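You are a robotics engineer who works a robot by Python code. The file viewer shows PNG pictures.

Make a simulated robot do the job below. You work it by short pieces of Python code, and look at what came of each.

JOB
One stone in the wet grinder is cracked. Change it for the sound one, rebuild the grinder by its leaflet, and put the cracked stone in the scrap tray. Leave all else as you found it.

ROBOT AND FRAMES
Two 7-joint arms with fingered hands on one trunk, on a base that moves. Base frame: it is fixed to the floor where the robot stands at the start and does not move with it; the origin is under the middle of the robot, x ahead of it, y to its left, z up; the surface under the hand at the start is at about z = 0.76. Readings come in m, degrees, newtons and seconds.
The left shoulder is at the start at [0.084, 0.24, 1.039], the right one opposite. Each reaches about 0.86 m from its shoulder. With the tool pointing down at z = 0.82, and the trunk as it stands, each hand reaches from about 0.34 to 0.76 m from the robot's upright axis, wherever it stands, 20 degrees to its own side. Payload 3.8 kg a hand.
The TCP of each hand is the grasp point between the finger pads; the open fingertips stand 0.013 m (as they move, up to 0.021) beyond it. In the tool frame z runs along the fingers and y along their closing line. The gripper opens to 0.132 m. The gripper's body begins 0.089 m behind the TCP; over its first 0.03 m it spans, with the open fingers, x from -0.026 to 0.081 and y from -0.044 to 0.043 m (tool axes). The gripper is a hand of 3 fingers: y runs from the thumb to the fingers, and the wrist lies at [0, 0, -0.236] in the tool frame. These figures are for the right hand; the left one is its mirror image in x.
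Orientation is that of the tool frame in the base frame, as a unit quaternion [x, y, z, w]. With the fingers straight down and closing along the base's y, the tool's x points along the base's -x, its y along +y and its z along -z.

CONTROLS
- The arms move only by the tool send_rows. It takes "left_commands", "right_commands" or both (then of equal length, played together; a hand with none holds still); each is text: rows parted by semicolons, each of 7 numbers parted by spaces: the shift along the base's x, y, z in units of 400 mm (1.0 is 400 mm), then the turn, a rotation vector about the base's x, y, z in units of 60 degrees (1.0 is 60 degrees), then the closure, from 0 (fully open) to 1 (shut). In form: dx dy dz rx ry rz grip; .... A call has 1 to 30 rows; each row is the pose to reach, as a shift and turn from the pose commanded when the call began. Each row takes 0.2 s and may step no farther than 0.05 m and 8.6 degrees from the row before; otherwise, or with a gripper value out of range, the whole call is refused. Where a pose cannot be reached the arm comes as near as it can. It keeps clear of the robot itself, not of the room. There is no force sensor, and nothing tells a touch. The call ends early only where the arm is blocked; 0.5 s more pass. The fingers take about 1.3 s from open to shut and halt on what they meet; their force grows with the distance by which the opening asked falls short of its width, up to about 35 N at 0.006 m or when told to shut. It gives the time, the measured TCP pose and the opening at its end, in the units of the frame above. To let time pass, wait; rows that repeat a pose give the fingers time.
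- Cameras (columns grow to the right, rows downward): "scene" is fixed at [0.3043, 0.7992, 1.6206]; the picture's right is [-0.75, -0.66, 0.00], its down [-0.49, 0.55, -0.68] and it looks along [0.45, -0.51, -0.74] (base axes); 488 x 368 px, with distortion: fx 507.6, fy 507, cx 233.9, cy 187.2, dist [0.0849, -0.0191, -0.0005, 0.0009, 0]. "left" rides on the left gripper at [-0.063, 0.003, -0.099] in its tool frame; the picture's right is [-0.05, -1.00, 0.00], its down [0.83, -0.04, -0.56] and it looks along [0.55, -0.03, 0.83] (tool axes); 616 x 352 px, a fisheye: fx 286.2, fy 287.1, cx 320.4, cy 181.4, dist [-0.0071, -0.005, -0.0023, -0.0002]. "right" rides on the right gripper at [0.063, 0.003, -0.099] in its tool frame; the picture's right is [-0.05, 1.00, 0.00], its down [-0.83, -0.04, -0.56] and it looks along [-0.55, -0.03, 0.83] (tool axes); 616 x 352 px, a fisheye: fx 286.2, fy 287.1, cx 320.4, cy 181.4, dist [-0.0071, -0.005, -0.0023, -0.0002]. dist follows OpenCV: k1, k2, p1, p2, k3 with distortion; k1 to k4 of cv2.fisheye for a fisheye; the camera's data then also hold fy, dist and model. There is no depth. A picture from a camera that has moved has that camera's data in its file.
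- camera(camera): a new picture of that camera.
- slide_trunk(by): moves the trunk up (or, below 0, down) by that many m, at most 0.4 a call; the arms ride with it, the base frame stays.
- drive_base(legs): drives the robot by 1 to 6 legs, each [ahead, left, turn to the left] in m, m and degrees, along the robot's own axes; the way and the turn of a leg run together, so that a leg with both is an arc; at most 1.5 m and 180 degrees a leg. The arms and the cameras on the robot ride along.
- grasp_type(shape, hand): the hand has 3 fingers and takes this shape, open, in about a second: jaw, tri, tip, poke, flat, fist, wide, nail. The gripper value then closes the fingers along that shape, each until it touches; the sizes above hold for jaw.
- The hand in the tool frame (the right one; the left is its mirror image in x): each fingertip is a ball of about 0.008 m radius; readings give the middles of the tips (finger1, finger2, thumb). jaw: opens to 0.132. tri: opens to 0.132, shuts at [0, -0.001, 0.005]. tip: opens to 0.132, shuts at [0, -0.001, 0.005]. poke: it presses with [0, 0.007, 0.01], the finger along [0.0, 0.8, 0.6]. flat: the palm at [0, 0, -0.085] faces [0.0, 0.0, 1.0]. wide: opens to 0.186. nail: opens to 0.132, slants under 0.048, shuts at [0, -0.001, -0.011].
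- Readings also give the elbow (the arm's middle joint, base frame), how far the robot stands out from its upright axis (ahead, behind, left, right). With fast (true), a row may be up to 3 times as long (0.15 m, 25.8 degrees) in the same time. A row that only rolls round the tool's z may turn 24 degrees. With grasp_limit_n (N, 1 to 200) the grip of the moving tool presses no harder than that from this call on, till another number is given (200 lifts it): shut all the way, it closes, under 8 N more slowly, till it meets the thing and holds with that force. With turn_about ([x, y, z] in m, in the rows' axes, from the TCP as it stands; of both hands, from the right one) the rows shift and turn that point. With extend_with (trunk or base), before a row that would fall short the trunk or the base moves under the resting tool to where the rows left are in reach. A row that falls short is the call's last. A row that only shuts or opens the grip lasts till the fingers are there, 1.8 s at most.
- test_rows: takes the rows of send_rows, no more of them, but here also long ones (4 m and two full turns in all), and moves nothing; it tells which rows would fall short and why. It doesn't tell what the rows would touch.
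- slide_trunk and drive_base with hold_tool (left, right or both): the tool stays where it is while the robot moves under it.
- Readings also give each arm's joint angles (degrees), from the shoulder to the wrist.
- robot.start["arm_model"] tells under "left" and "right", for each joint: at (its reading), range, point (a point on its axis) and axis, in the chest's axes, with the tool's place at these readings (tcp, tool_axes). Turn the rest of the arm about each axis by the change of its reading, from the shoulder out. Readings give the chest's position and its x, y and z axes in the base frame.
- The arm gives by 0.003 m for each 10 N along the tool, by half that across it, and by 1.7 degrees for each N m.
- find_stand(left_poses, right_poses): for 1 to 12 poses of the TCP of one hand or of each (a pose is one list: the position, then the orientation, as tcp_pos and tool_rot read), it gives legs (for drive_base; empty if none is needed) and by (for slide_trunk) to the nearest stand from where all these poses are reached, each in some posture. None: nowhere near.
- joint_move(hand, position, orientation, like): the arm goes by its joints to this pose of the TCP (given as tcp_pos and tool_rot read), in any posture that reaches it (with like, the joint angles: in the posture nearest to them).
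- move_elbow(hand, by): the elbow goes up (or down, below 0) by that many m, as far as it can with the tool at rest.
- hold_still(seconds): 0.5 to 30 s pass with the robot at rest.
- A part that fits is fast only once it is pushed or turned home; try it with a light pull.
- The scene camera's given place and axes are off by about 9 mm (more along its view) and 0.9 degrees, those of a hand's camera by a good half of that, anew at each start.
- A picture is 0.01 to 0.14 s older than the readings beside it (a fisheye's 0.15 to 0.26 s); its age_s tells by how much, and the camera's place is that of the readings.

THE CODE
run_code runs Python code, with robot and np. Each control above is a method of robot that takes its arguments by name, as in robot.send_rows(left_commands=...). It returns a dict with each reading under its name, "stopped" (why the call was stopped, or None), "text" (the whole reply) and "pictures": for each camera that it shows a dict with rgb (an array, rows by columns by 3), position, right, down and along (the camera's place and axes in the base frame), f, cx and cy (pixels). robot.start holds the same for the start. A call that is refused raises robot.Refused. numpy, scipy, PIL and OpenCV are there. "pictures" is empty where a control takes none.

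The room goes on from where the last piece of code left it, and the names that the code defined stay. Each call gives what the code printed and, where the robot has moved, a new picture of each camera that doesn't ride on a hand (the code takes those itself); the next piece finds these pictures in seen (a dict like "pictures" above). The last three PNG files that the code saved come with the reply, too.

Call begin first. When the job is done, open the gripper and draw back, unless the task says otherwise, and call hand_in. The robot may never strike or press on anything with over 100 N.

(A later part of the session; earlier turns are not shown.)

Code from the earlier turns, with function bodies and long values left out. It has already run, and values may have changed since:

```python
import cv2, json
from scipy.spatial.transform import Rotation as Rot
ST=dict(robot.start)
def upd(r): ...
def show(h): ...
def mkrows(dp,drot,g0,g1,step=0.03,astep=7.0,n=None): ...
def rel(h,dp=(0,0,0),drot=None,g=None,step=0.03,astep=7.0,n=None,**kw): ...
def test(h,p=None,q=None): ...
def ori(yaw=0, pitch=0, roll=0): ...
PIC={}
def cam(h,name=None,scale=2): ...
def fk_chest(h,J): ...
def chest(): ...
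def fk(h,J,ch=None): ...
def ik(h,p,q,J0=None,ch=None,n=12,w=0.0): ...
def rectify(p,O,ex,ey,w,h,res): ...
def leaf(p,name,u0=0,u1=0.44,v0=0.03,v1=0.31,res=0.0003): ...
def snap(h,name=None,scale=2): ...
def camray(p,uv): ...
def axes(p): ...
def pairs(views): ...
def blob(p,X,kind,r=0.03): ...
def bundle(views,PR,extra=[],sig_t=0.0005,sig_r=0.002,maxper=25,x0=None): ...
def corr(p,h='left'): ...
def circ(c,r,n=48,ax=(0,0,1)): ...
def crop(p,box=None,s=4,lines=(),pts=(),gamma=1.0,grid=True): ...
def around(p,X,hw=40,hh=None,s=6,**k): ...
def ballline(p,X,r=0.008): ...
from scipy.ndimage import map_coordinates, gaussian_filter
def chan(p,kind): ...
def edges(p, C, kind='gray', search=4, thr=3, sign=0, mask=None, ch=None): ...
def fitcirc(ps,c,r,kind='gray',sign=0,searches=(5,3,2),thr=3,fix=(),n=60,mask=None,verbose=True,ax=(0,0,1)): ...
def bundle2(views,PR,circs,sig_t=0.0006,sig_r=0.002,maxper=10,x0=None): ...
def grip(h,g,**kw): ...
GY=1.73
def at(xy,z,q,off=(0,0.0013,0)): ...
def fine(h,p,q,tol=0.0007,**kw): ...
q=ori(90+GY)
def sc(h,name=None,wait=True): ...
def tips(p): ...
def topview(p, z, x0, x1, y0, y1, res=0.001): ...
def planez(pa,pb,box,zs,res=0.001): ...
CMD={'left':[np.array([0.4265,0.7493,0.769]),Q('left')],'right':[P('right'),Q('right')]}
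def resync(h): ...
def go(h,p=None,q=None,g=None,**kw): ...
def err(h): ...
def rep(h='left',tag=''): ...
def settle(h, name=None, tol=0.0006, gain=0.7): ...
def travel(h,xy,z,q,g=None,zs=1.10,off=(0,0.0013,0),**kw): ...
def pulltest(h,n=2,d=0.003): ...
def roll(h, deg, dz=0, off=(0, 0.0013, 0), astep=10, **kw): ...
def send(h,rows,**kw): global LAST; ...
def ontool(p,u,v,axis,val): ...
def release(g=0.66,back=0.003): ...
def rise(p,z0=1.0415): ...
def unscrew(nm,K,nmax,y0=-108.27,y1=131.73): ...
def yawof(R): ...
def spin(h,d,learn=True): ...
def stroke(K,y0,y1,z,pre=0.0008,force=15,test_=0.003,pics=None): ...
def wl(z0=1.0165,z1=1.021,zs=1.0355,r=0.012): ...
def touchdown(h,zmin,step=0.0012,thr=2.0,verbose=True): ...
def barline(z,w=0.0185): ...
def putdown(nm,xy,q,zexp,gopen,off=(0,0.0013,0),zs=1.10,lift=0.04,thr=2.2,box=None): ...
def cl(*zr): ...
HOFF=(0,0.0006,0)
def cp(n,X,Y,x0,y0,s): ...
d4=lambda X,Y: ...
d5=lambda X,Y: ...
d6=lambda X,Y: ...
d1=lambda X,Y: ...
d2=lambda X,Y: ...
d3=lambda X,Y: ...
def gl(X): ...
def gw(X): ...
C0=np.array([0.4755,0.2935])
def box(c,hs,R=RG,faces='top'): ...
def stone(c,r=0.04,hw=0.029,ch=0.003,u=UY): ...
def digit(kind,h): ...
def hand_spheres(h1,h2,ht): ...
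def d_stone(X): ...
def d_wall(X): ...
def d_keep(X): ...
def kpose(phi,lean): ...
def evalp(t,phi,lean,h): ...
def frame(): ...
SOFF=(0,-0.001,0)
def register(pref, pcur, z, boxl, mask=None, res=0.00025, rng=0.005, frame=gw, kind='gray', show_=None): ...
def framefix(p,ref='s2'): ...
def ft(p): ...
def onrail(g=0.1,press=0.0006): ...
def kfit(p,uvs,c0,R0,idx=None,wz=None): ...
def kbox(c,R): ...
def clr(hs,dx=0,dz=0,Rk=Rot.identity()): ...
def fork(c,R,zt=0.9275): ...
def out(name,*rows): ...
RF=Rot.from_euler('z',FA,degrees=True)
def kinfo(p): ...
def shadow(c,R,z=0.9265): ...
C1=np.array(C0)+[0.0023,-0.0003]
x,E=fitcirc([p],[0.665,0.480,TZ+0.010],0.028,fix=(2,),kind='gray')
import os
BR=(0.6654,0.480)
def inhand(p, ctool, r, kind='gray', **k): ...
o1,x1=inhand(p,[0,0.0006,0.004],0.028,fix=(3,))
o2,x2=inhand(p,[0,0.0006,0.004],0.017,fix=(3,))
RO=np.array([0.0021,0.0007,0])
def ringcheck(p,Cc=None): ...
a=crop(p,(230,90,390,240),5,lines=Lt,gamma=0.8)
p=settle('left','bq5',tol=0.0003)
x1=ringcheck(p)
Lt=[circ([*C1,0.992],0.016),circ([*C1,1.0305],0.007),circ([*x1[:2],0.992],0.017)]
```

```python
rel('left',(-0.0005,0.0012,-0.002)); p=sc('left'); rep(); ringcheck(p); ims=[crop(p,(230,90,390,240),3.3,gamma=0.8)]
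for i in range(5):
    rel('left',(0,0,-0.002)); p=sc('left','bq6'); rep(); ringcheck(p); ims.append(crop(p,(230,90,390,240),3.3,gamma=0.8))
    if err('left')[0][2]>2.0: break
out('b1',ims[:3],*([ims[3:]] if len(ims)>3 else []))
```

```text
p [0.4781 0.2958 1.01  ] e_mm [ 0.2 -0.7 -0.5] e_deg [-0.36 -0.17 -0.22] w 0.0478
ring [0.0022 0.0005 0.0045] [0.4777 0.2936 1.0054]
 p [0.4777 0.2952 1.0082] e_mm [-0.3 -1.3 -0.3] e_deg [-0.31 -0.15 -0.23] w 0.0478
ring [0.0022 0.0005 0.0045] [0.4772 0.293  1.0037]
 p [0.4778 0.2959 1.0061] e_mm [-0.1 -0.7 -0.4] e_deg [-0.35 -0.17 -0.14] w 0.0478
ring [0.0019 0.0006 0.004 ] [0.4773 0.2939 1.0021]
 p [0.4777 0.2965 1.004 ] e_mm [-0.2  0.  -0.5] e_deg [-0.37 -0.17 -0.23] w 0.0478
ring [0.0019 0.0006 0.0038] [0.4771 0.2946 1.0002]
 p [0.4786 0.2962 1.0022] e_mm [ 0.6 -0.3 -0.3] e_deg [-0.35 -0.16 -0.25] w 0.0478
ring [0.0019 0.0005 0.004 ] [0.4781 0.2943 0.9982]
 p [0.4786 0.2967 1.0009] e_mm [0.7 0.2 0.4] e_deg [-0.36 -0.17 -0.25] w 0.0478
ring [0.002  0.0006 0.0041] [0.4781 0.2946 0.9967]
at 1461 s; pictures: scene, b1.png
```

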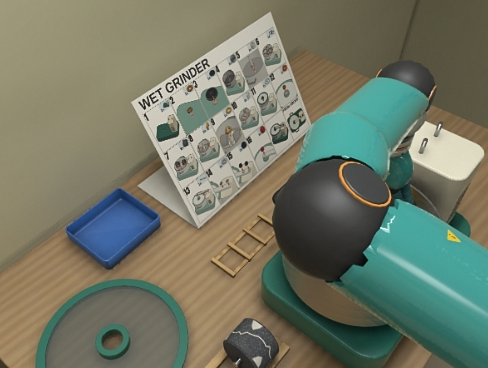

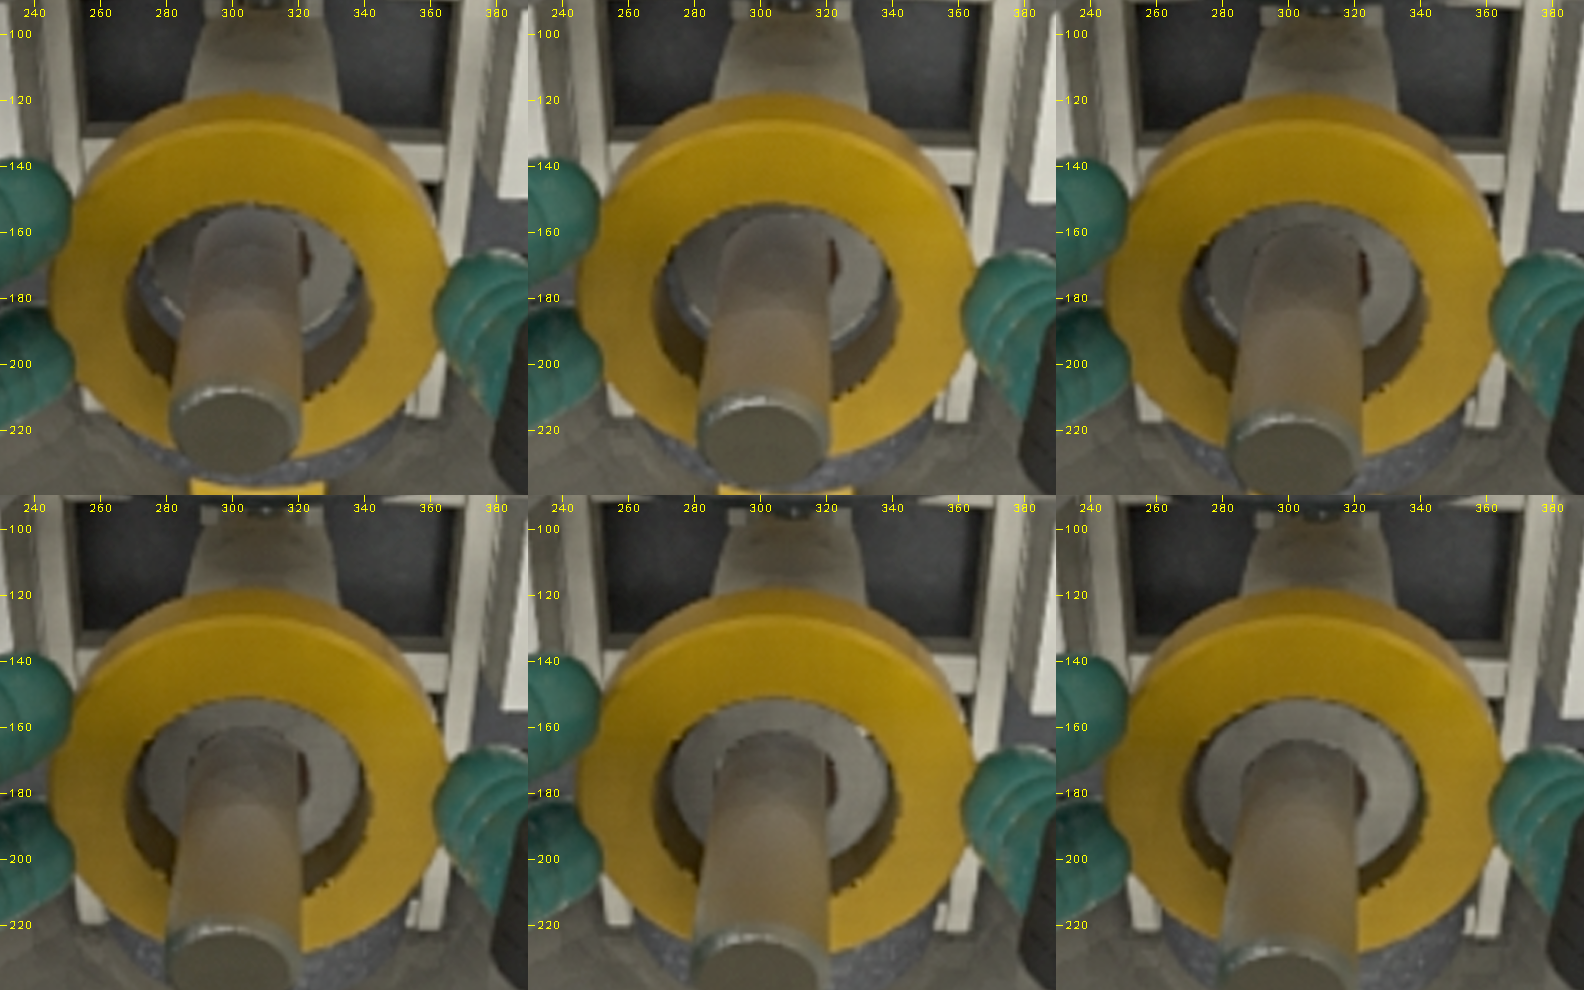

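```python
ims=[]
for z in (0.992,0.98,0.97,0.962,0.954,0.947,0.944):
    c=CMD['left'][0]; go('left',[c[0]-0.0001,c[1]-0.0001,z],step=0.004); p=sc('left','bq7'); rep(); ims.append(crop(p,(230,90,390,240),2.5,gamma=0.8))
    if err('left')[0][2]>2.5: break
ft(p)
out('b1',ims[:4],*([ims[4:]+[crop(PIC['br1'],(230,90,390,240),2.5,gamma=0.8)]] if len(ims)>4 else []))
```

```text
p [0.4781 0.2964 0.9909] e_mm [ 0.2 -0.  -1.1] e_deg [-0.35 -0.12 -0.16] w 0.0478
 p [0.478  0.2961 0.98  ] e_mm [ 0.3 -0.2 -0. ] e_deg [-0.3  -0.15 -0.18] w 0.0478
 p [0.4784 0.2957 0.9691] e_mm [ 0.8 -0.6 -0.9] e_deg [-0.4  -0.14 -0.23] w 0.0478
 p [0.4779 0.2953 0.962 ] e_mm [ 0.4 -0.8 -0. ] e_deg [-0.34 -0.19 -0.21] w 0.0478
 p [0.478  0.2954 0.9544] e_mm [ 0.6 -0.6  0.4] e_deg [-0.36 -0.18 -0.1 ] w 0.0478
 p [0.4797 0.2956 0.9465] e_mm [ 2.4 -0.3 -0.5] e_deg [-0.36 -0.19 -0.14] w 0.0478
 p [0.4794 0.2964 0.9433] e_mm [ 2.2  0.6 -0.7] e_deg [-0.34 -0.17 -0.13] w 0.0478
[[-0.0116, 0.0316, 0.0042], [0.0125, 0.033, 0.0052], [-0.0003, -0.034, 0.0038]]
at 1470 s; pictures: scene, b1.png
```

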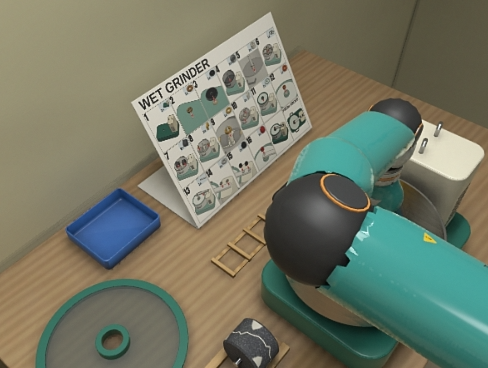

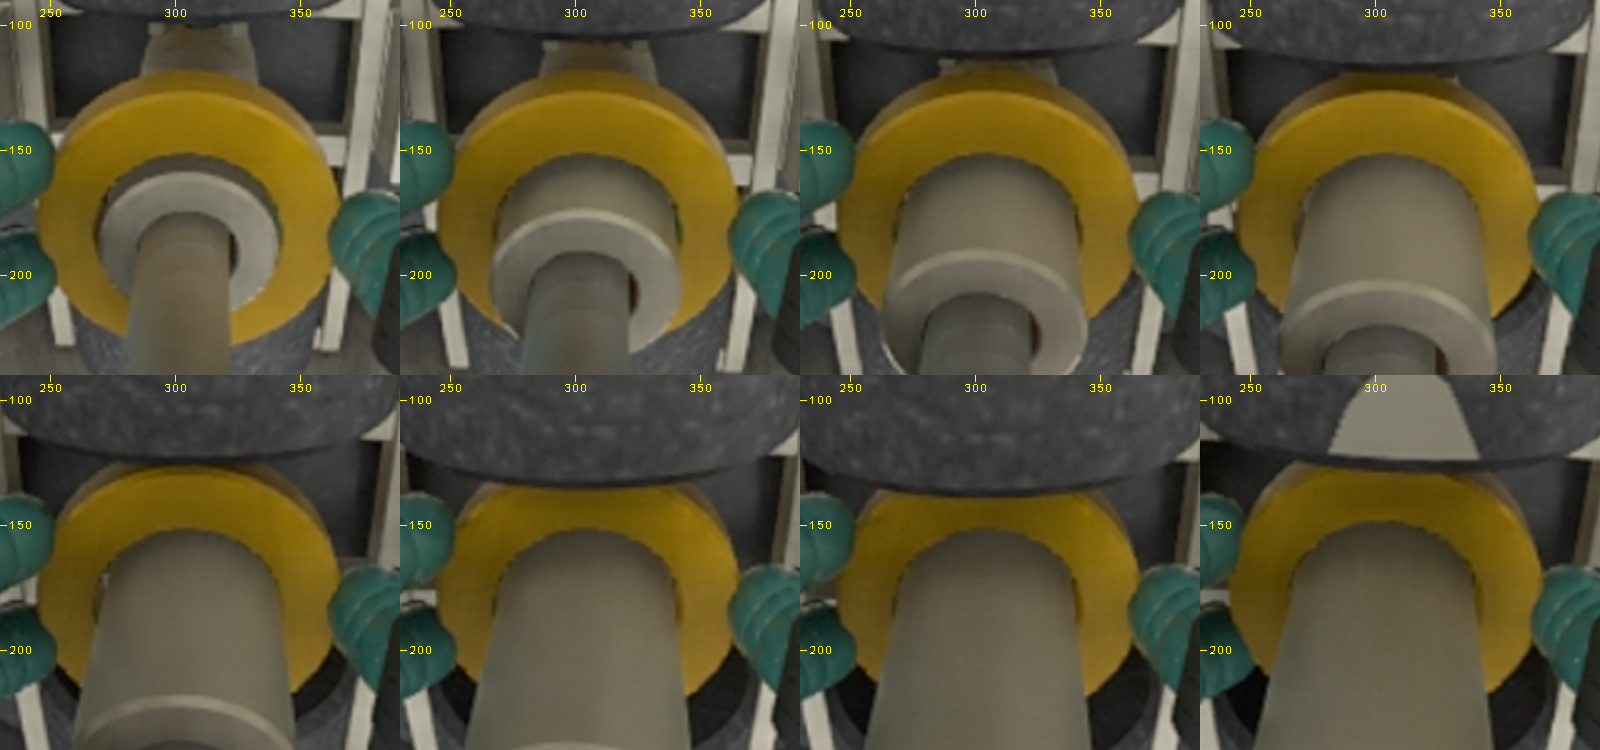

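```python
rel('left',(0.001,0,0))
e=touchdown('left',0.935,step=0.001,thr=1.6); p=sc('left','bq8'); rep(); ft(p); a=crop(p,(200,90,420,250),3.5,gamma=0.7)
out('b1',[a,crop(PIC['br1'],(200,90,420,250),3.5,gamma=0.7)])
```

```text
touch [(0.9426, -0.4), (0.9426, 0.6), (0.941, 0.0), (0.9409, 0.9), (0.9406, 1.6)]
 p [0.4787 0.2943 0.9406] e_mm [ 0.5 -1.5  1.6] e_deg [-0.43 -0.3  -0.2 ] w 0.0481
[[-0.0116, 0.0316, 0.0042], [0.0125, 0.033, 0.0052], [-0.0003, -0.034, 0.0038]]
at 1475 s; pictures: scene, b1.png
```

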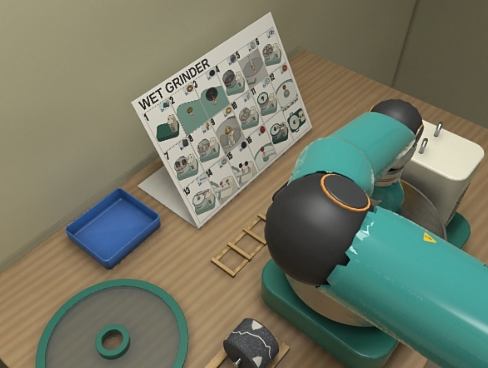

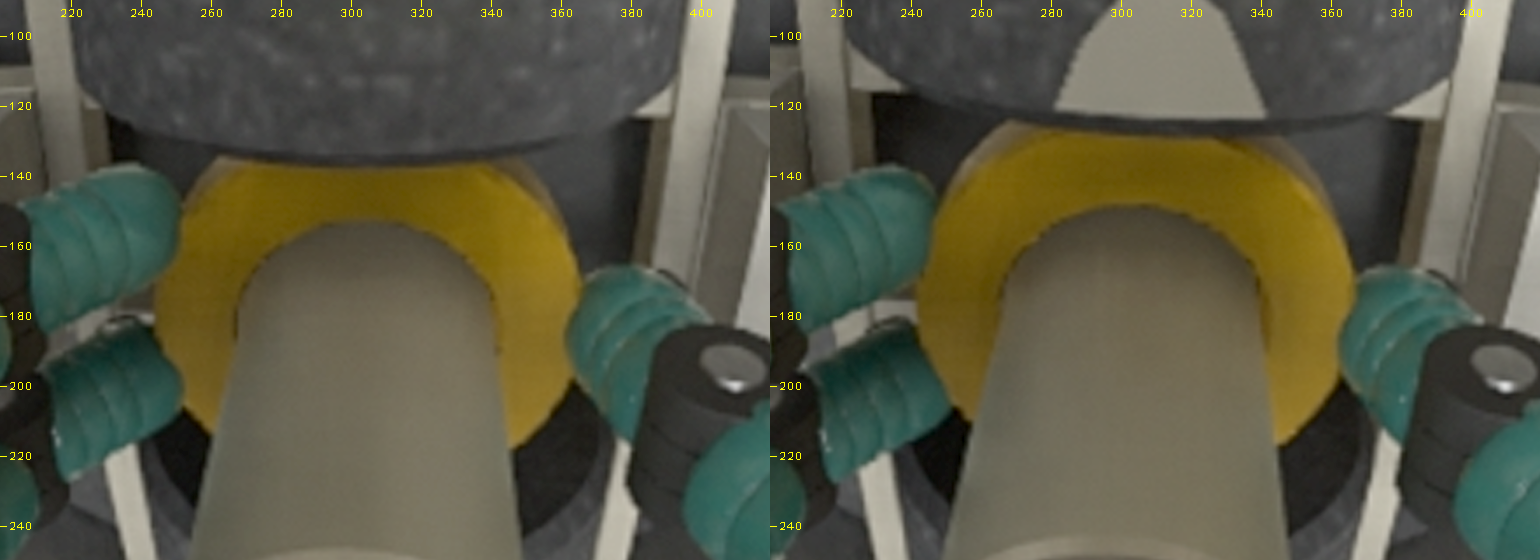

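```python
rel('left',(0,0,-0.0015)); p=sc('left'); rep()
rel('left',(0,0,0.0022)); grip('left',0.43); p=sc('left','bq9'); rep(); a=crop(p,(200,90,420,250),3.5,gamma=0.7)
rel('left',(0,0,0.05),step=0.012); rel('left',(0,0,0.08))
go('left',PIC['d2']['tcp']+[0.002,0,0],ori(1.9)); pb=settle('left','c13'); rep()
go('left',PIC['d4']['tcp']+[0.002,0,0.0],ori(1.7)); pc=settle('left','c14'); rep()
out('b1',[a,crop(PIC['br0'],(200,90,420,250),3.5,gamma=0.7)],[crop(pb,(200,20,440,180),3.2,gamma=0.7),crop(PIC['d2'],(200,20,440,180),3.2,gamma=0.7)],[crop(pc,(260,20,500,180),3.2,gamma=0.7),crop(PIC['d4'],(260,20,500,180),3.2,gamma=0.7)])
```

```text
p [0.4782 0.2947 0.9407] e_mm [-0.1 -1.1  3.2] e_deg [-0.49 -0.34 -0.22] w 0.0481
 p [0.4781 0.2953 0.9389] e_mm [-0.1 -0.5 -0.8] e_deg [-0.48 -0.17 -0.15] w 0.0753
 p [0.4774 0.2987 1.0706] e_mm [ 1.  -1.4 -0.2] e_deg [-0.2   0.04  0.01] w 0.0753
 p [0.4764 0.3835 1.0456] e_mm [ 0.1 -1.1 -0. ] e_deg [-0.2   0.01  0.21] w 0.0754
at 1488 s; pictures: scene, b1.png
```

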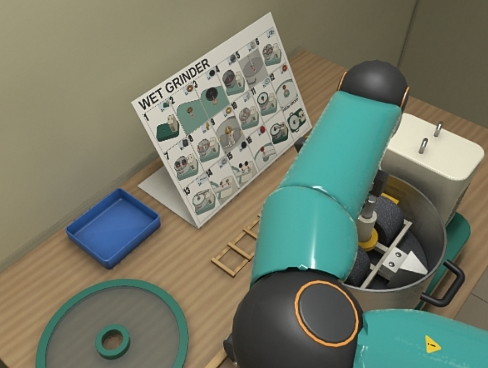

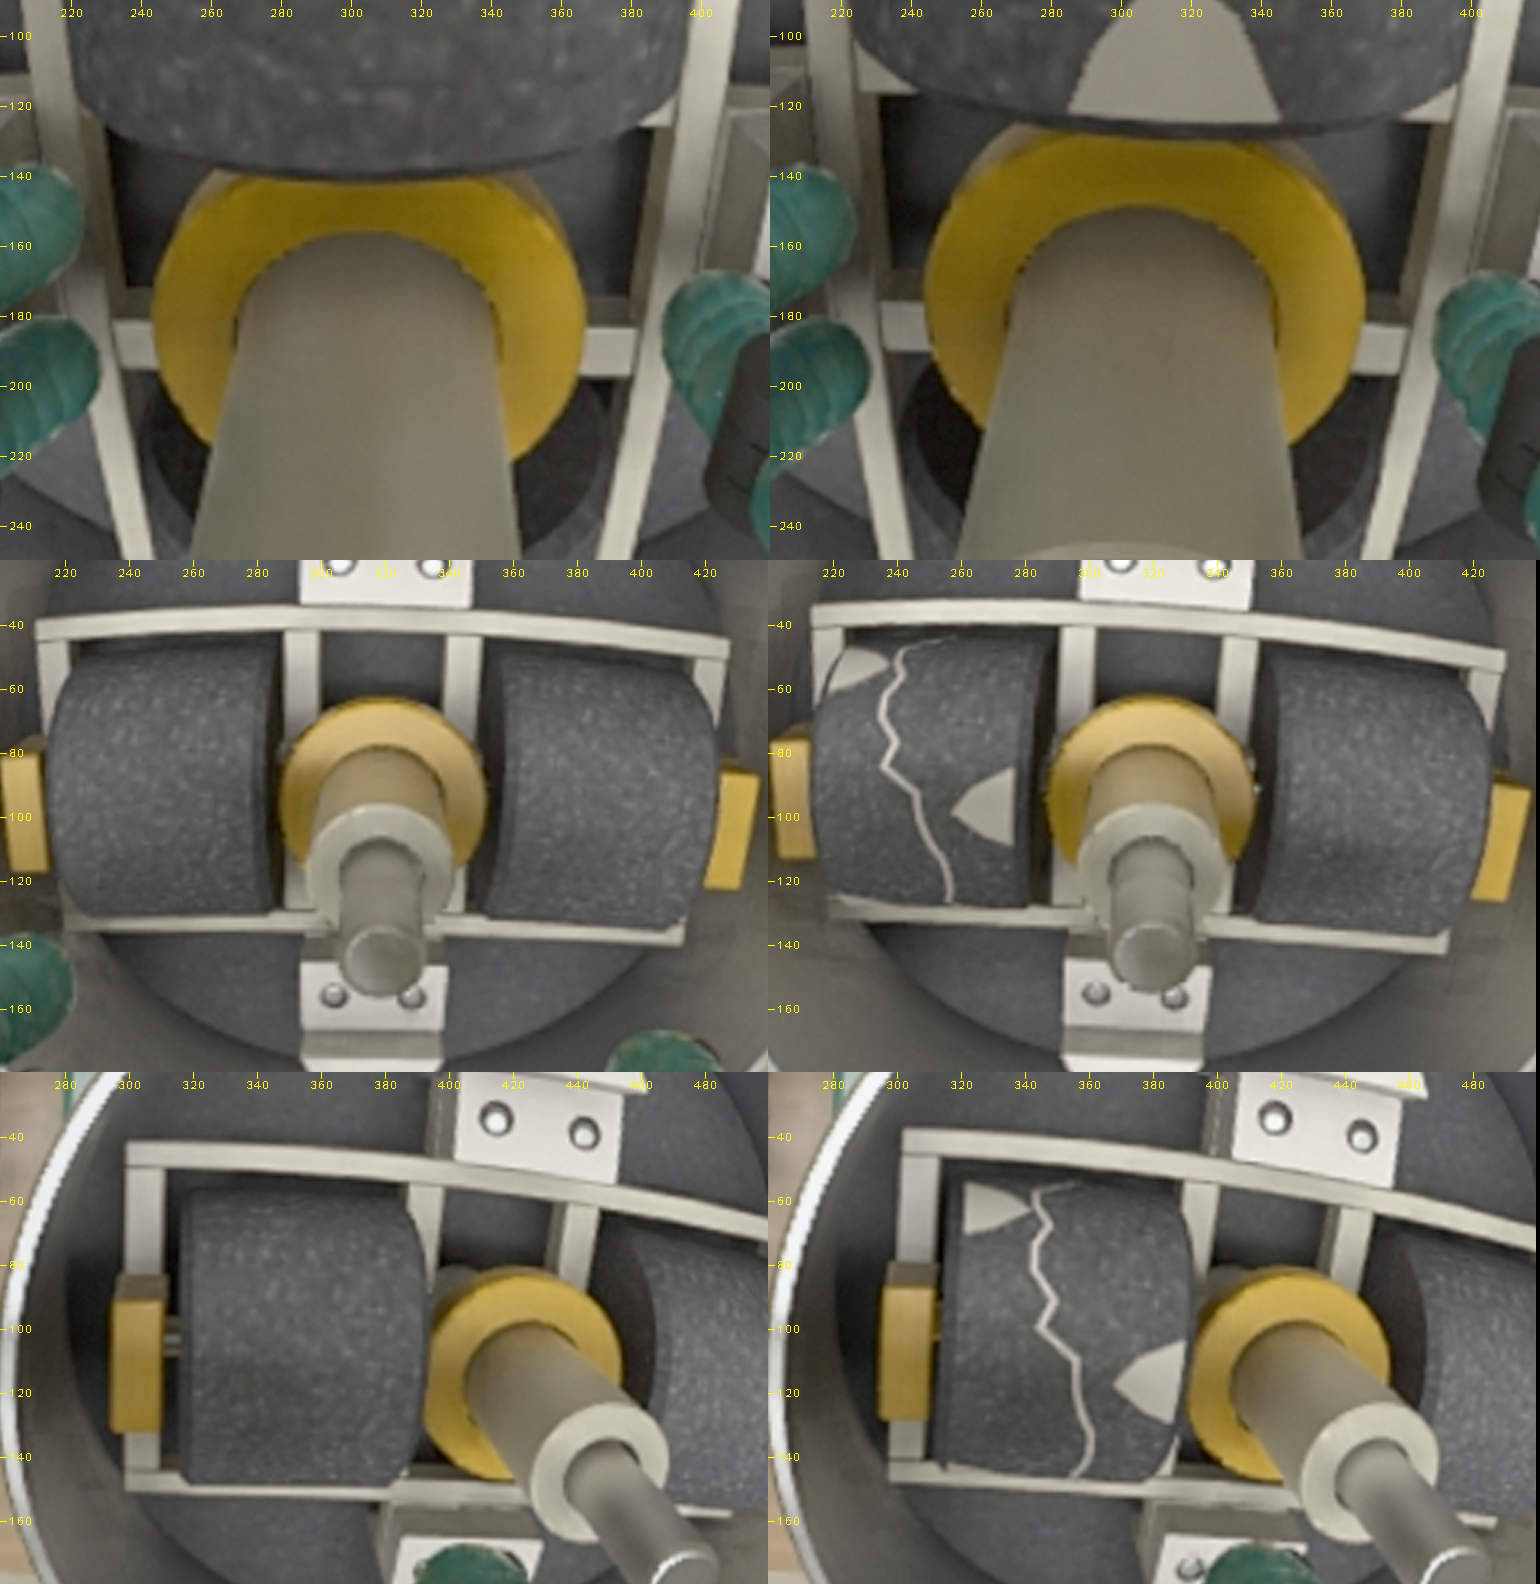

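```python
def tv(p,z,ang,cx):
    R=Rot.from_euler('z',ang,degrees=True); O=np.array([*cx,z])+R.apply([0.012,0.125,0])
    return rectify(p,O,R.apply([0,-1,0]),R.apply([-1,0,0]),0.25,0.024,0.00014).astype(np.uint8)
rows=[]
for n,ang,cx in(('c13',3.0,C1),('d2',GY,C0),('c14',3.0,C1),('d4',GY,C0)):
    for z in(0.955,0.941):
        im=np.ascontiguousarray((255*(tv(PIC[n],z,ang,cx)/255.)**0.6).astype(np.uint8))
        for y in(0.103,0.091,0.089,0.086,0.034,0.031,0,-0.031,-0.034,-0.086,-0.089,-0.091,-0.103):
            u=int((0.125-y)/0.00014); cv2.line(im,(u,0),(u,25),(0,255,255),1); cv2.line(im,(u,145),(u,170),(0,255,255),1)
        cv2.putText(im,'%s %.3f'%(n,z),(5,90),cv2.FONT_HERSHEY_PLAIN,1.2,(255,255,0),1); rows.append(im)
out('b1',*rows)
```

```text
at 1488 s; pictures: b1.png
```

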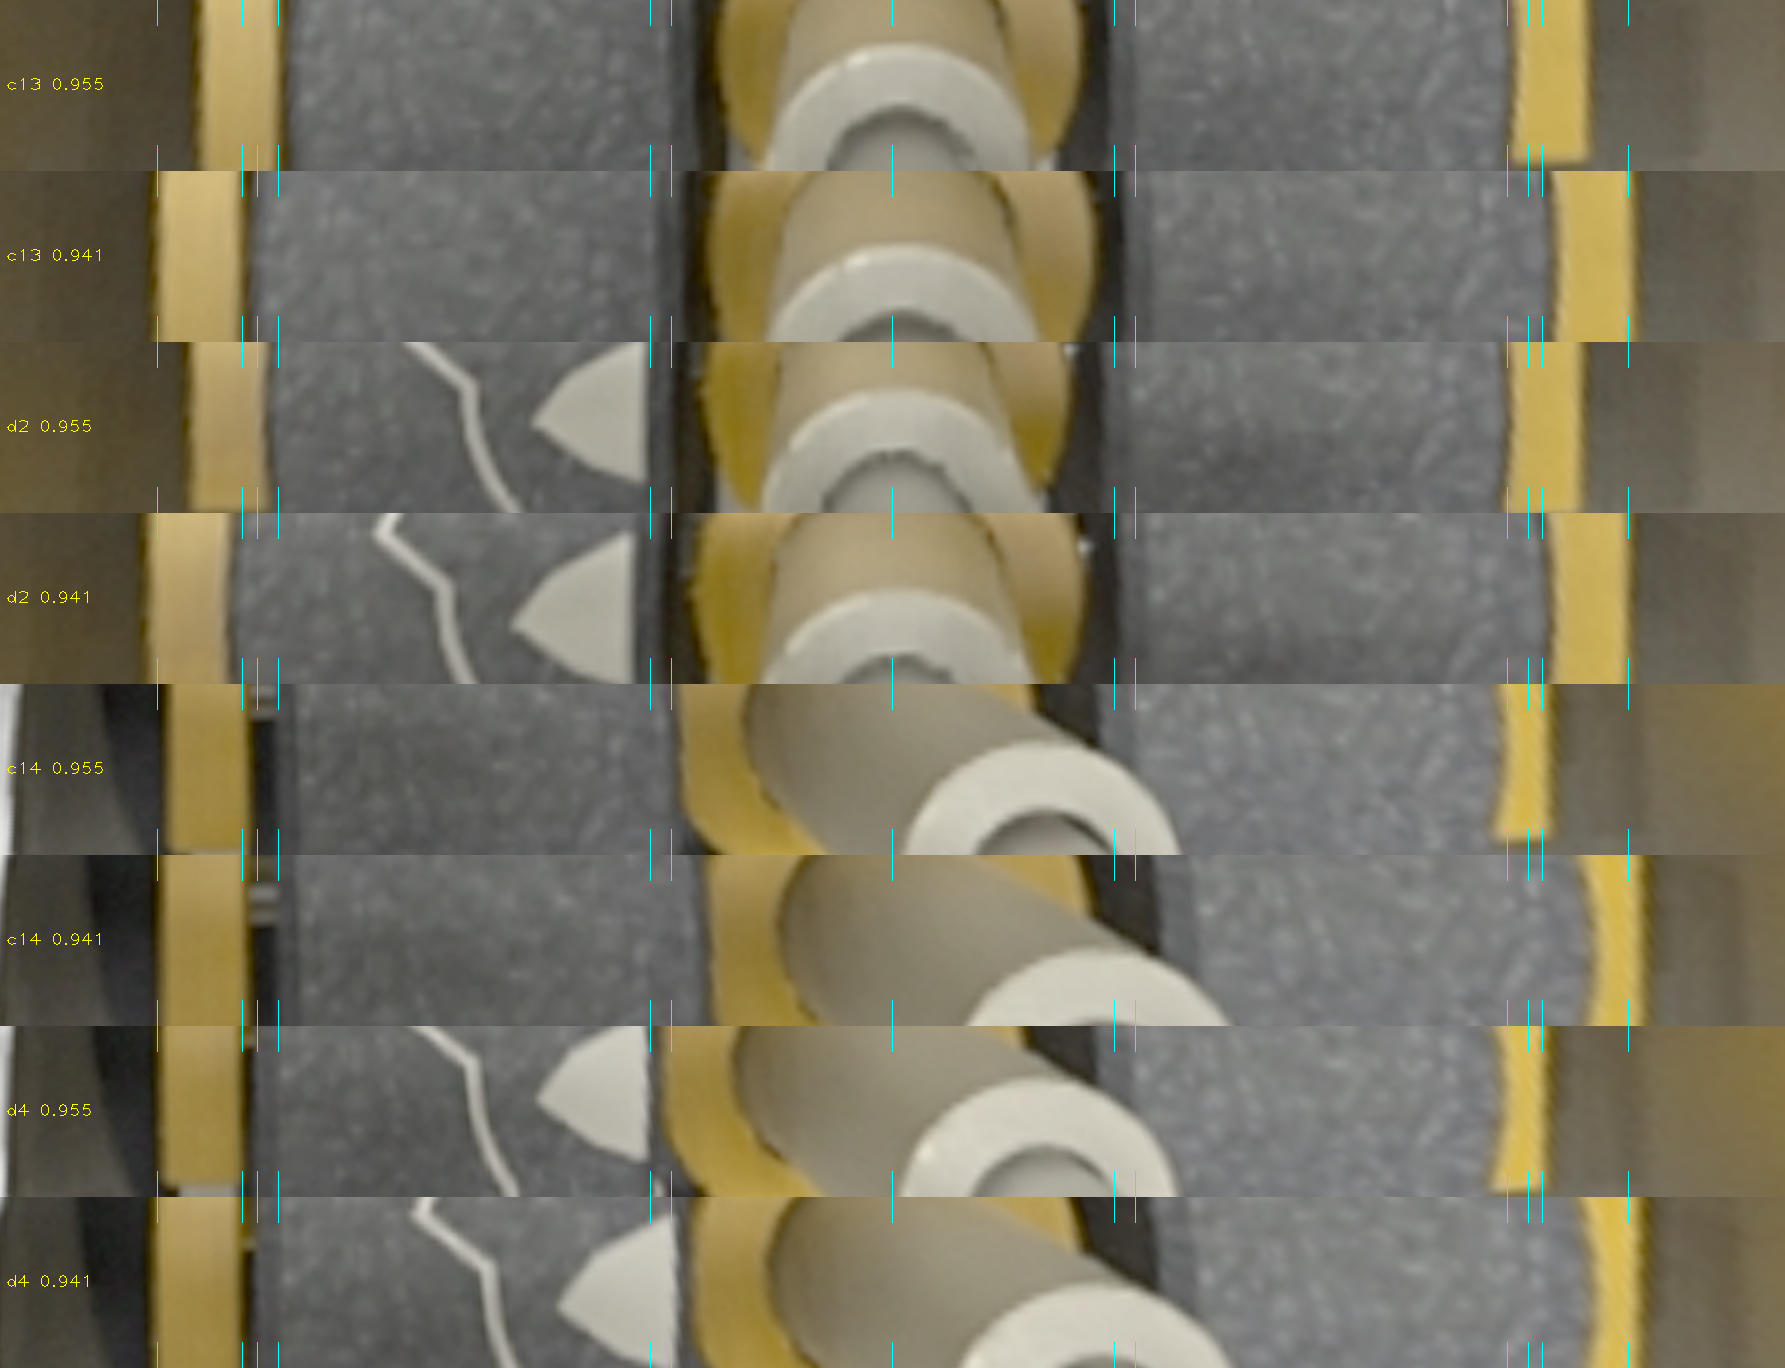

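```python
q3=ori(93.0); SC=np.array([0.4745,0.3512])
rel('left',(0,0,0.02)); go('left',at(SC,1.065,q3,SOFF),q3,g=0.27); go('left',at(SC,0.975,q3,SOFF),q3,step=0.02); p=settle('left','sn0'); rep()
Ls_=stone([*SC,0.916],u=RF.apply([0,1,0])); a=crop(p,(170,20,450,250),2.8,lines=Ls_,gamma=0.6)
go('left',at(SC,0.9245,q3,SOFF),q3,step=0.012); p=settle('left','sn1'); rep(); b=crop(p,(170,50,450,280),2.8,lines=Ls_,gamma=0.6)
out('b1',[a,b])
```

```text
p [0.4723 0.3506 0.9743] e_mm [-1.2 -0.5 -0.7] e_deg [-0.02 -0.09 -0.03] w 0.0958
 p [0.474  0.3508 0.9244] e_mm [ 0.5 -0.4 -0.1] e_deg [-0.08 -0.13 -0.  ] w 0.0958
at 1498 s; pictures: scene, b1.png
```

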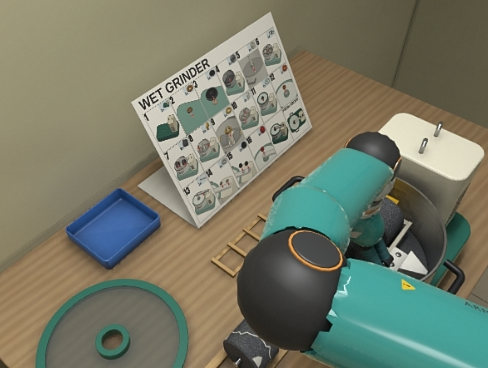

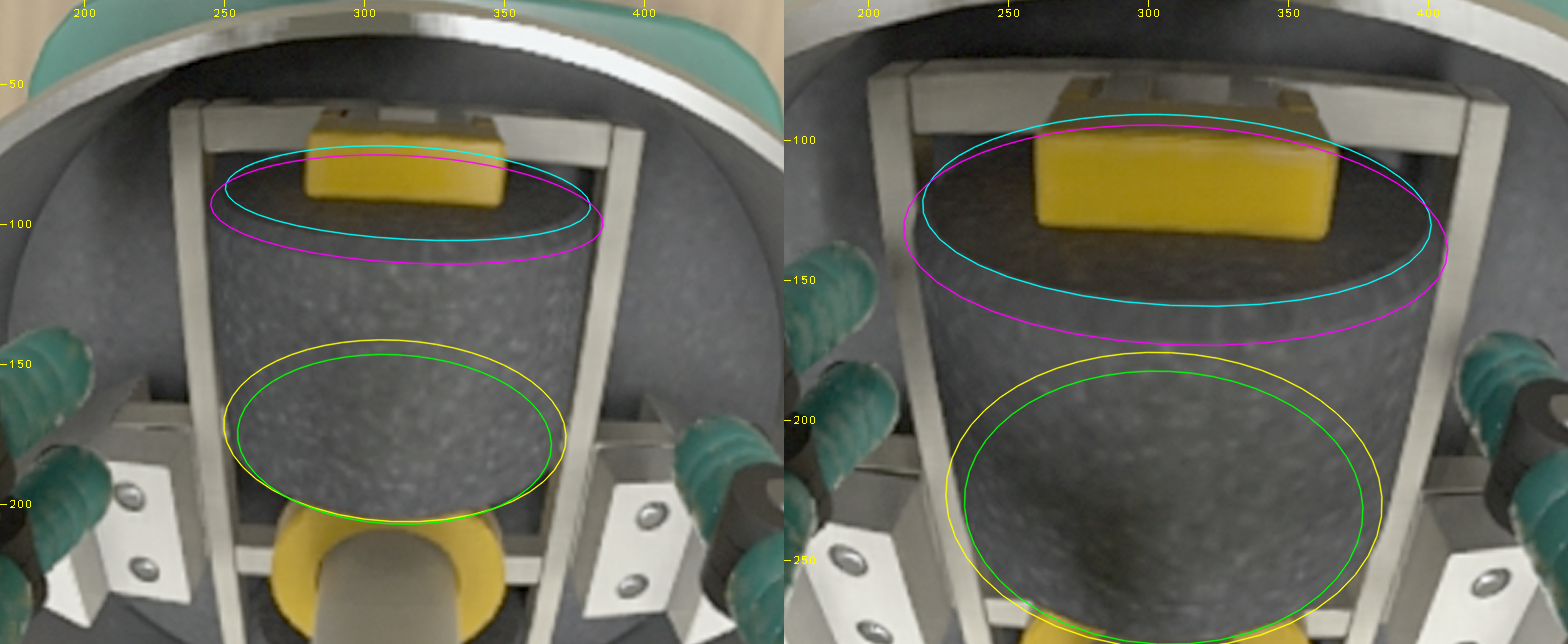

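```python
def gap(p):
    im=np.asarray(p['rgb']).astype(float); col=im[:,300:325].mean(1)
    yel=col[:,0]-col[:,2]; k=115+np.argmin(np.gradient(yel[115:150])); g=col.mean(1); s=146+np.argmax(np.gradient(gaussian_filter(g,1))[146:172]); return k,s
print(gap(PIC['sn1']))
grip('left',1.0,grasp_limit_n=20); p=sc('left','sn2'); rep(); k0,s0=gap(p); print(k0,s0); ims=[crop(p,(250,65,380,180),4,gamma=0.55)]
for i in range(5):
    rel('left',RF.apply([0,0.001,0])); p=sc('left','sn3'); rep(); k,s=gap(p); print(k,s)
    if (s0-k0)-(s-k)>=6: break
ims.append(crop(p,(250,65,380,180),4,gamma=0.55)); out('b1',ims)
```

```text
(np.int64(132), np.int64(157))
 p [0.4741 0.3507 0.9245] e_mm [ 0.6 -0.4  0. ] e_deg [-0.07 -0.13  0.01] w 0.0731
131 157
 p [0.474  0.3511 0.9247] e_mm [ 0.5 -1.1  0.2] e_deg [-0.02 -0.09 -0.01] w 0.0731
131 157
 p [0.4746 0.3517 0.9245] e_mm [ 1.2 -1.4 -0. ] e_deg [-0.09 -0.1  -0.02] w 0.0731
133 157
 p [0.4727 0.3523 0.9252] e_mm [-0.6 -1.8  0.7] e_deg [-0.13 -0.08  0.01] w 0.0731
135 157
 p [0.473  0.354  0.9246] e_mm [-0.3 -1.2  0.1] e_deg [-0.06 -0.1  -0.05] w 0.0731
139 157
at 1504 s; pictures: scene, b1.png
```

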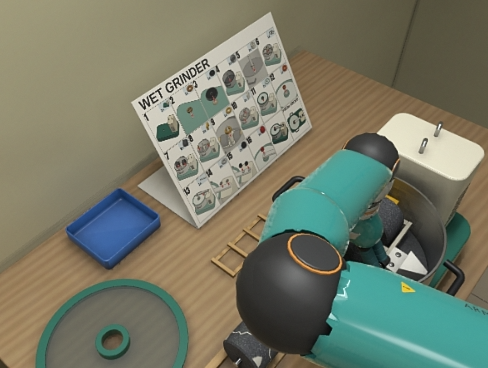

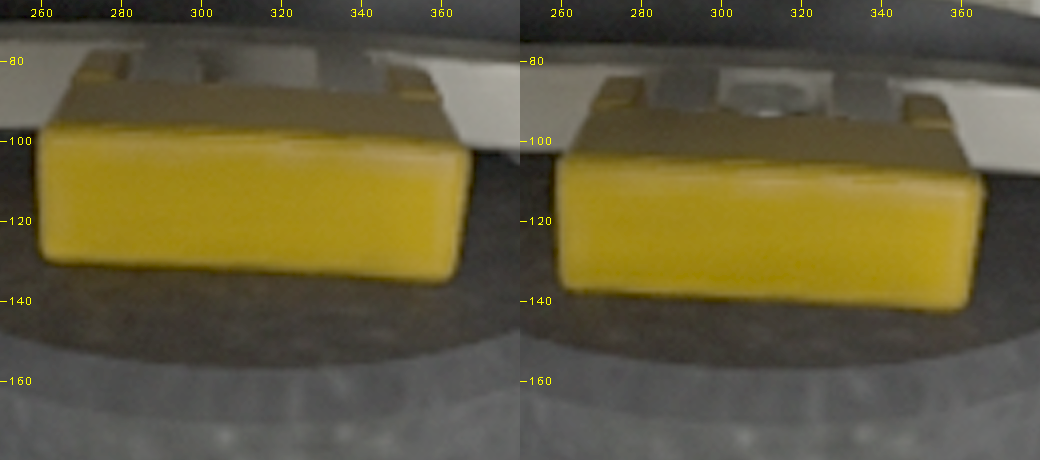

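```python
rel('left',RF.apply([0,-0.0008,0])); grip('left',0.27); p=sc('left','sn4'); print(gap(p))
rel('left',(0,0,0.06),step=0.012); rel('left',(0,0,0.07))
go('left',PIC['d4']['tcp']+[0.002,0,0.0],ori(1.7)); pc=settle('left','c15'); rep()
out('b1',[crop(pc,(260,20,560,200),2.8,gamma=0.7),crop(PIC['d4'],(260,20,560,200),2.8,gamma=0.7)])
for n in ['lid0','lid1','lid_put0','lid_put1','lid_put2','t5']: print(n,PIC[n]['tcp'].round(4))
out('b2',[crop(PIC['lid0'],s=1.5),],[crop(PIC['lid1'],s=1.5)],[crop(PIC['lid_put2'],s=1.5)])
print(ST['chest_pos'] if 'chest_pos' in ST else [k for k in ST])
```

```text
(np.int64(140), np.int64(158))
 p [0.4762 0.3842 1.0464] e_mm [-0.1 -0.5  0.8] e_deg [-0.13  0.09 -0.15] w 0.0946
lid0 [0.4745 0.293  0.9881]
lid1 [0.4751 0.294  0.9872]
lid_put0 [0.7162 0.6651 0.7877]
lid_put1 [0.7159 0.6639 0.7875]
lid_put2 [0.7168 0.6635 0.8472]
t5 [0.5625 0.6201 1.0504]
['stopped', 'text', 'time', 'left_tcp_pos', 'left_tool_rot', 'left_gripper_width', 'left_shape', 'left_fingertips', 'left_joint angles', 'left_elbow', 'right_tcp_pos', 'right_tool_rot', 'right_gripper_width', 'right_shape', 'right_fingertips', 'right_joint angles', 'right_elbow', 'trunk travel left (down, up)', 'robot x, y, heading', 'stands out', 'chest position', 'chest axes', 'pictures', 'arm_model', "left joints allow a turn about the tool's z of", "right joints allow a turn about the tool's z of", 'right hand out of reach, approached as far as the arm can', 'left hand out of reach, approached as far as the arm can']
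at 1513 s; pictures: scene, b1.png, b2.png
```

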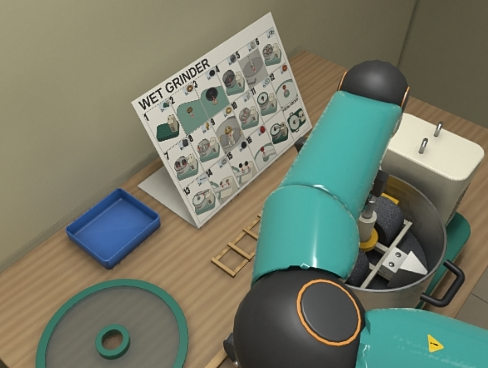

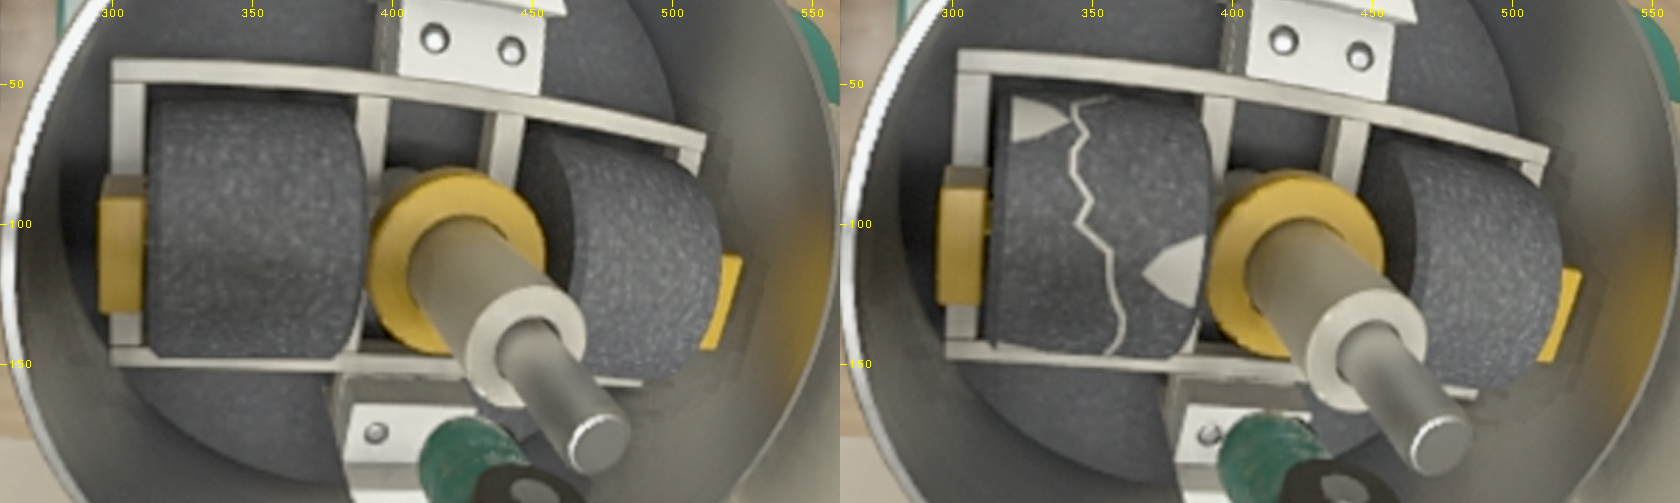

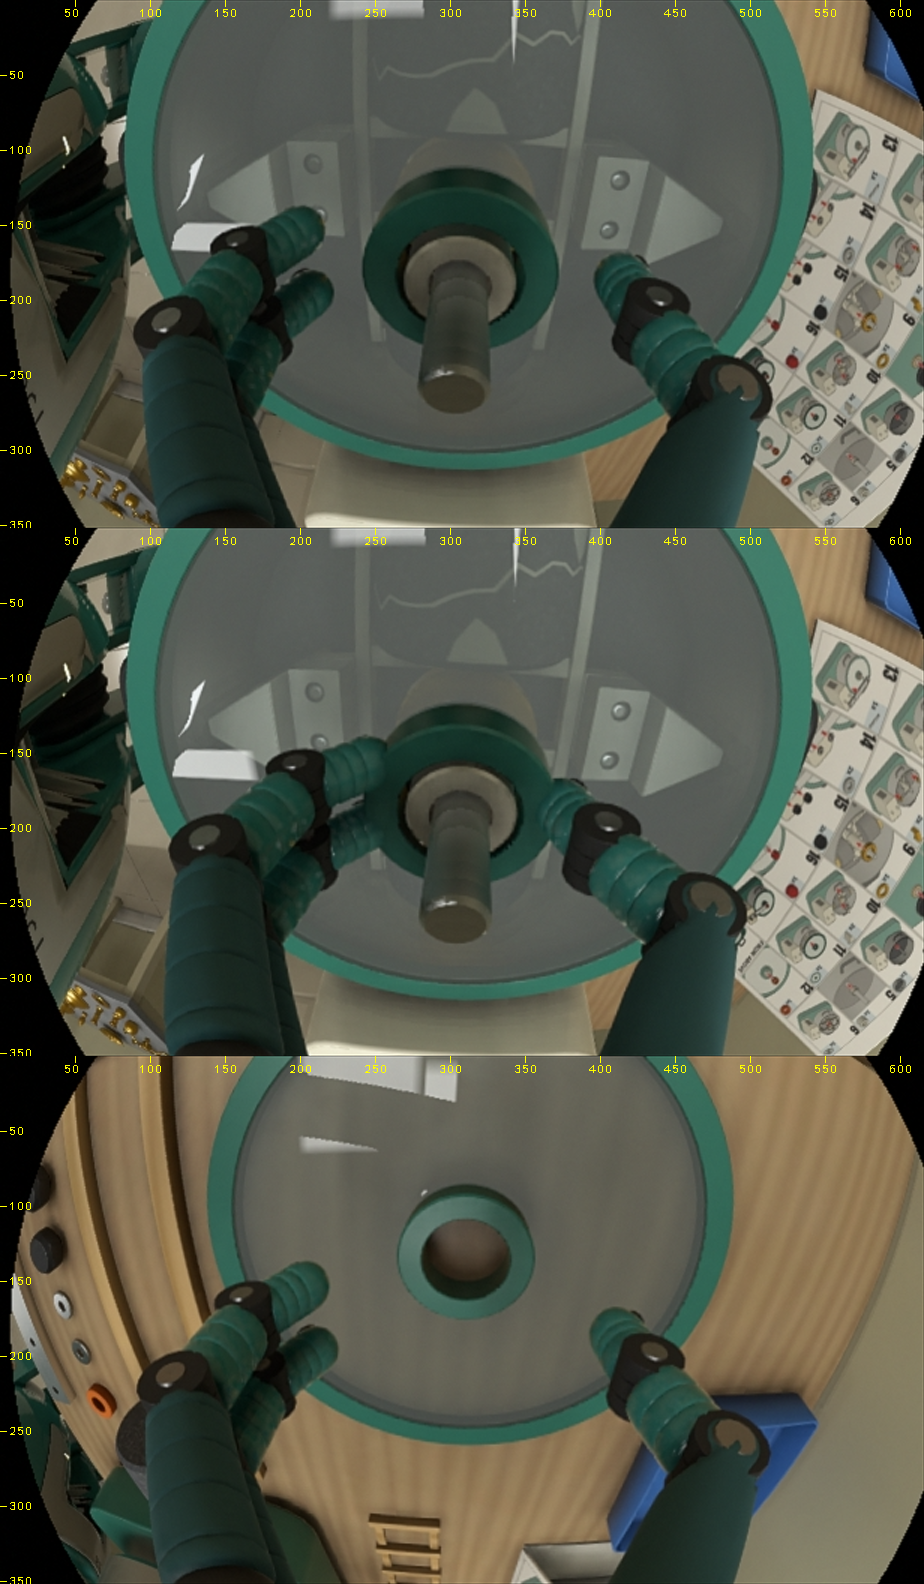

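```python
print(ST['chest position'],ST['trunk travel left (down, up)'],ST['robot x, y, heading'],ST['right_tcp_pos'])
LC=(0.7155,0.664)
rel('left',(0,0,0.03)); go('left',at((0.66,0.60),1.06,q,HOFF),q,g=0.38)
r=upd(robot.slide_trunk(by=-0.13,hold_tool='left')); print(r['stopped'],r['chest position']); sc('left'); resync('left'); resync('right')
test('left',at(LC,0.7877,q,HOFF),q)
go('left',at(LC,0.95,q,HOFF),q); go('left',at(LC,0.83,q,HOFF),q); p=settle('left','lq0'); rep()
x,E=fitcirc([p],[*LC,0.788],0.029,fix=(2,)); x2,E=fitcirc([p],[*LC,0.788],0.019,fix=(2,))
out('b1',crop(p,s=2,lines=[circ(x[:3],x[3]),circ(x2[:3],x2[3])]))
```

```text
[0.0681, 0.2495, 1.1729] [-0.469, 0.012] [0.0721, 0.2474, -0.2] [0.3936, -0.1796, 1.1878]
None [0.1232, 0.2498, 1.0409]
every row is in reach
left fingertips at the last pose, as now bent (base frame): [[0.667, 0.674, 0.782], [0.668, 0.65, 0.782], [0.766, 0.665, 0.783]]
 p [0.7167 0.6634 0.8304] e_mm [ 0.6 -0.6  0.4] e_deg [-0.1  -0.21  0.26] w 0.0818
circle [0.7169 0.6624 0.788  0.0303] n [42] med 0.53
circle [0.7171 0.6602 0.788  0.0187] n [61] med 0.16
at 1523 s; pictures: scene, b1.png
```

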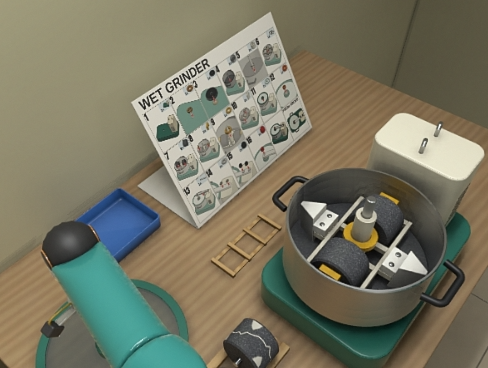

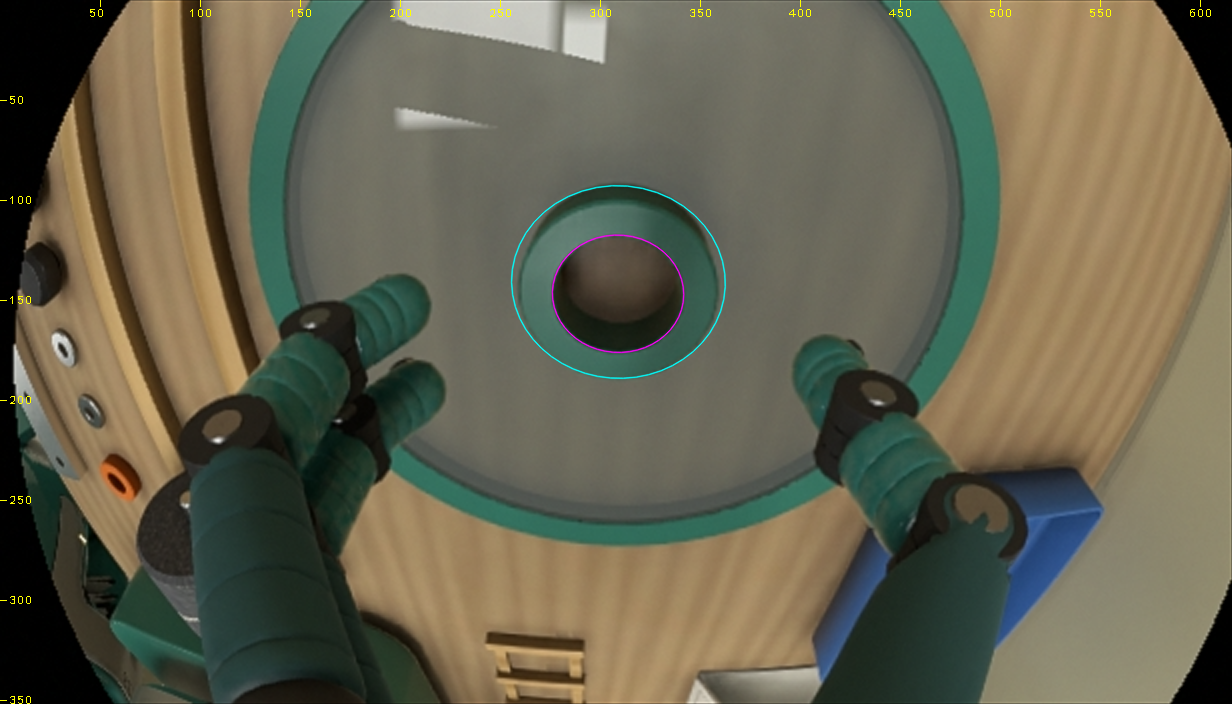

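```python
LC=(0.7168,0.6618)
go('left',at(LC,0.80,q,HOFF),q,step=0.012); settle('left'); go('left',at(LC,0.7877,q,HOFF),q,step=0.006); p=settle('left','lq1'); rep()
for n in ('lid0','lid1','lid_put0','lid_put1','lq1'):
    o,x=inhand(PIC[n],[0.002,0.0006,-0.001],0.0187,fix=(3,),verbose=False); print(n,o.round(4),x[:3].round(4))
out('b1',[crop(PIC[n],(220,90,400,250),3,gamma=0.7) for n in('lq1','lid0','lid_put0')])
```

```text
p [0.7175 0.6621 0.7866] e_mm [ 0.1  0.3 -1.1] e_deg [-0.03 -0.21  0.24] w 0.0818
lid0 [ 0.0121 -0.0001  0.014 ] [0.475  0.2809 0.9741]
lid1 [0.0078 0.0009 0.0056] [0.4744 0.2861 0.9816]
lid_put0 [ 0.0047 -0.0008  0.0005] [0.7172 0.6604 0.7872]
lid_put1 [ 0.0044 -0.001   0.0002] [0.717  0.6595 0.7873]
lq1 [ 0.0021  0.0012 -0.0005] [0.7164 0.66   0.7871]
at 1526 s; pictures: scene, b1.png
```

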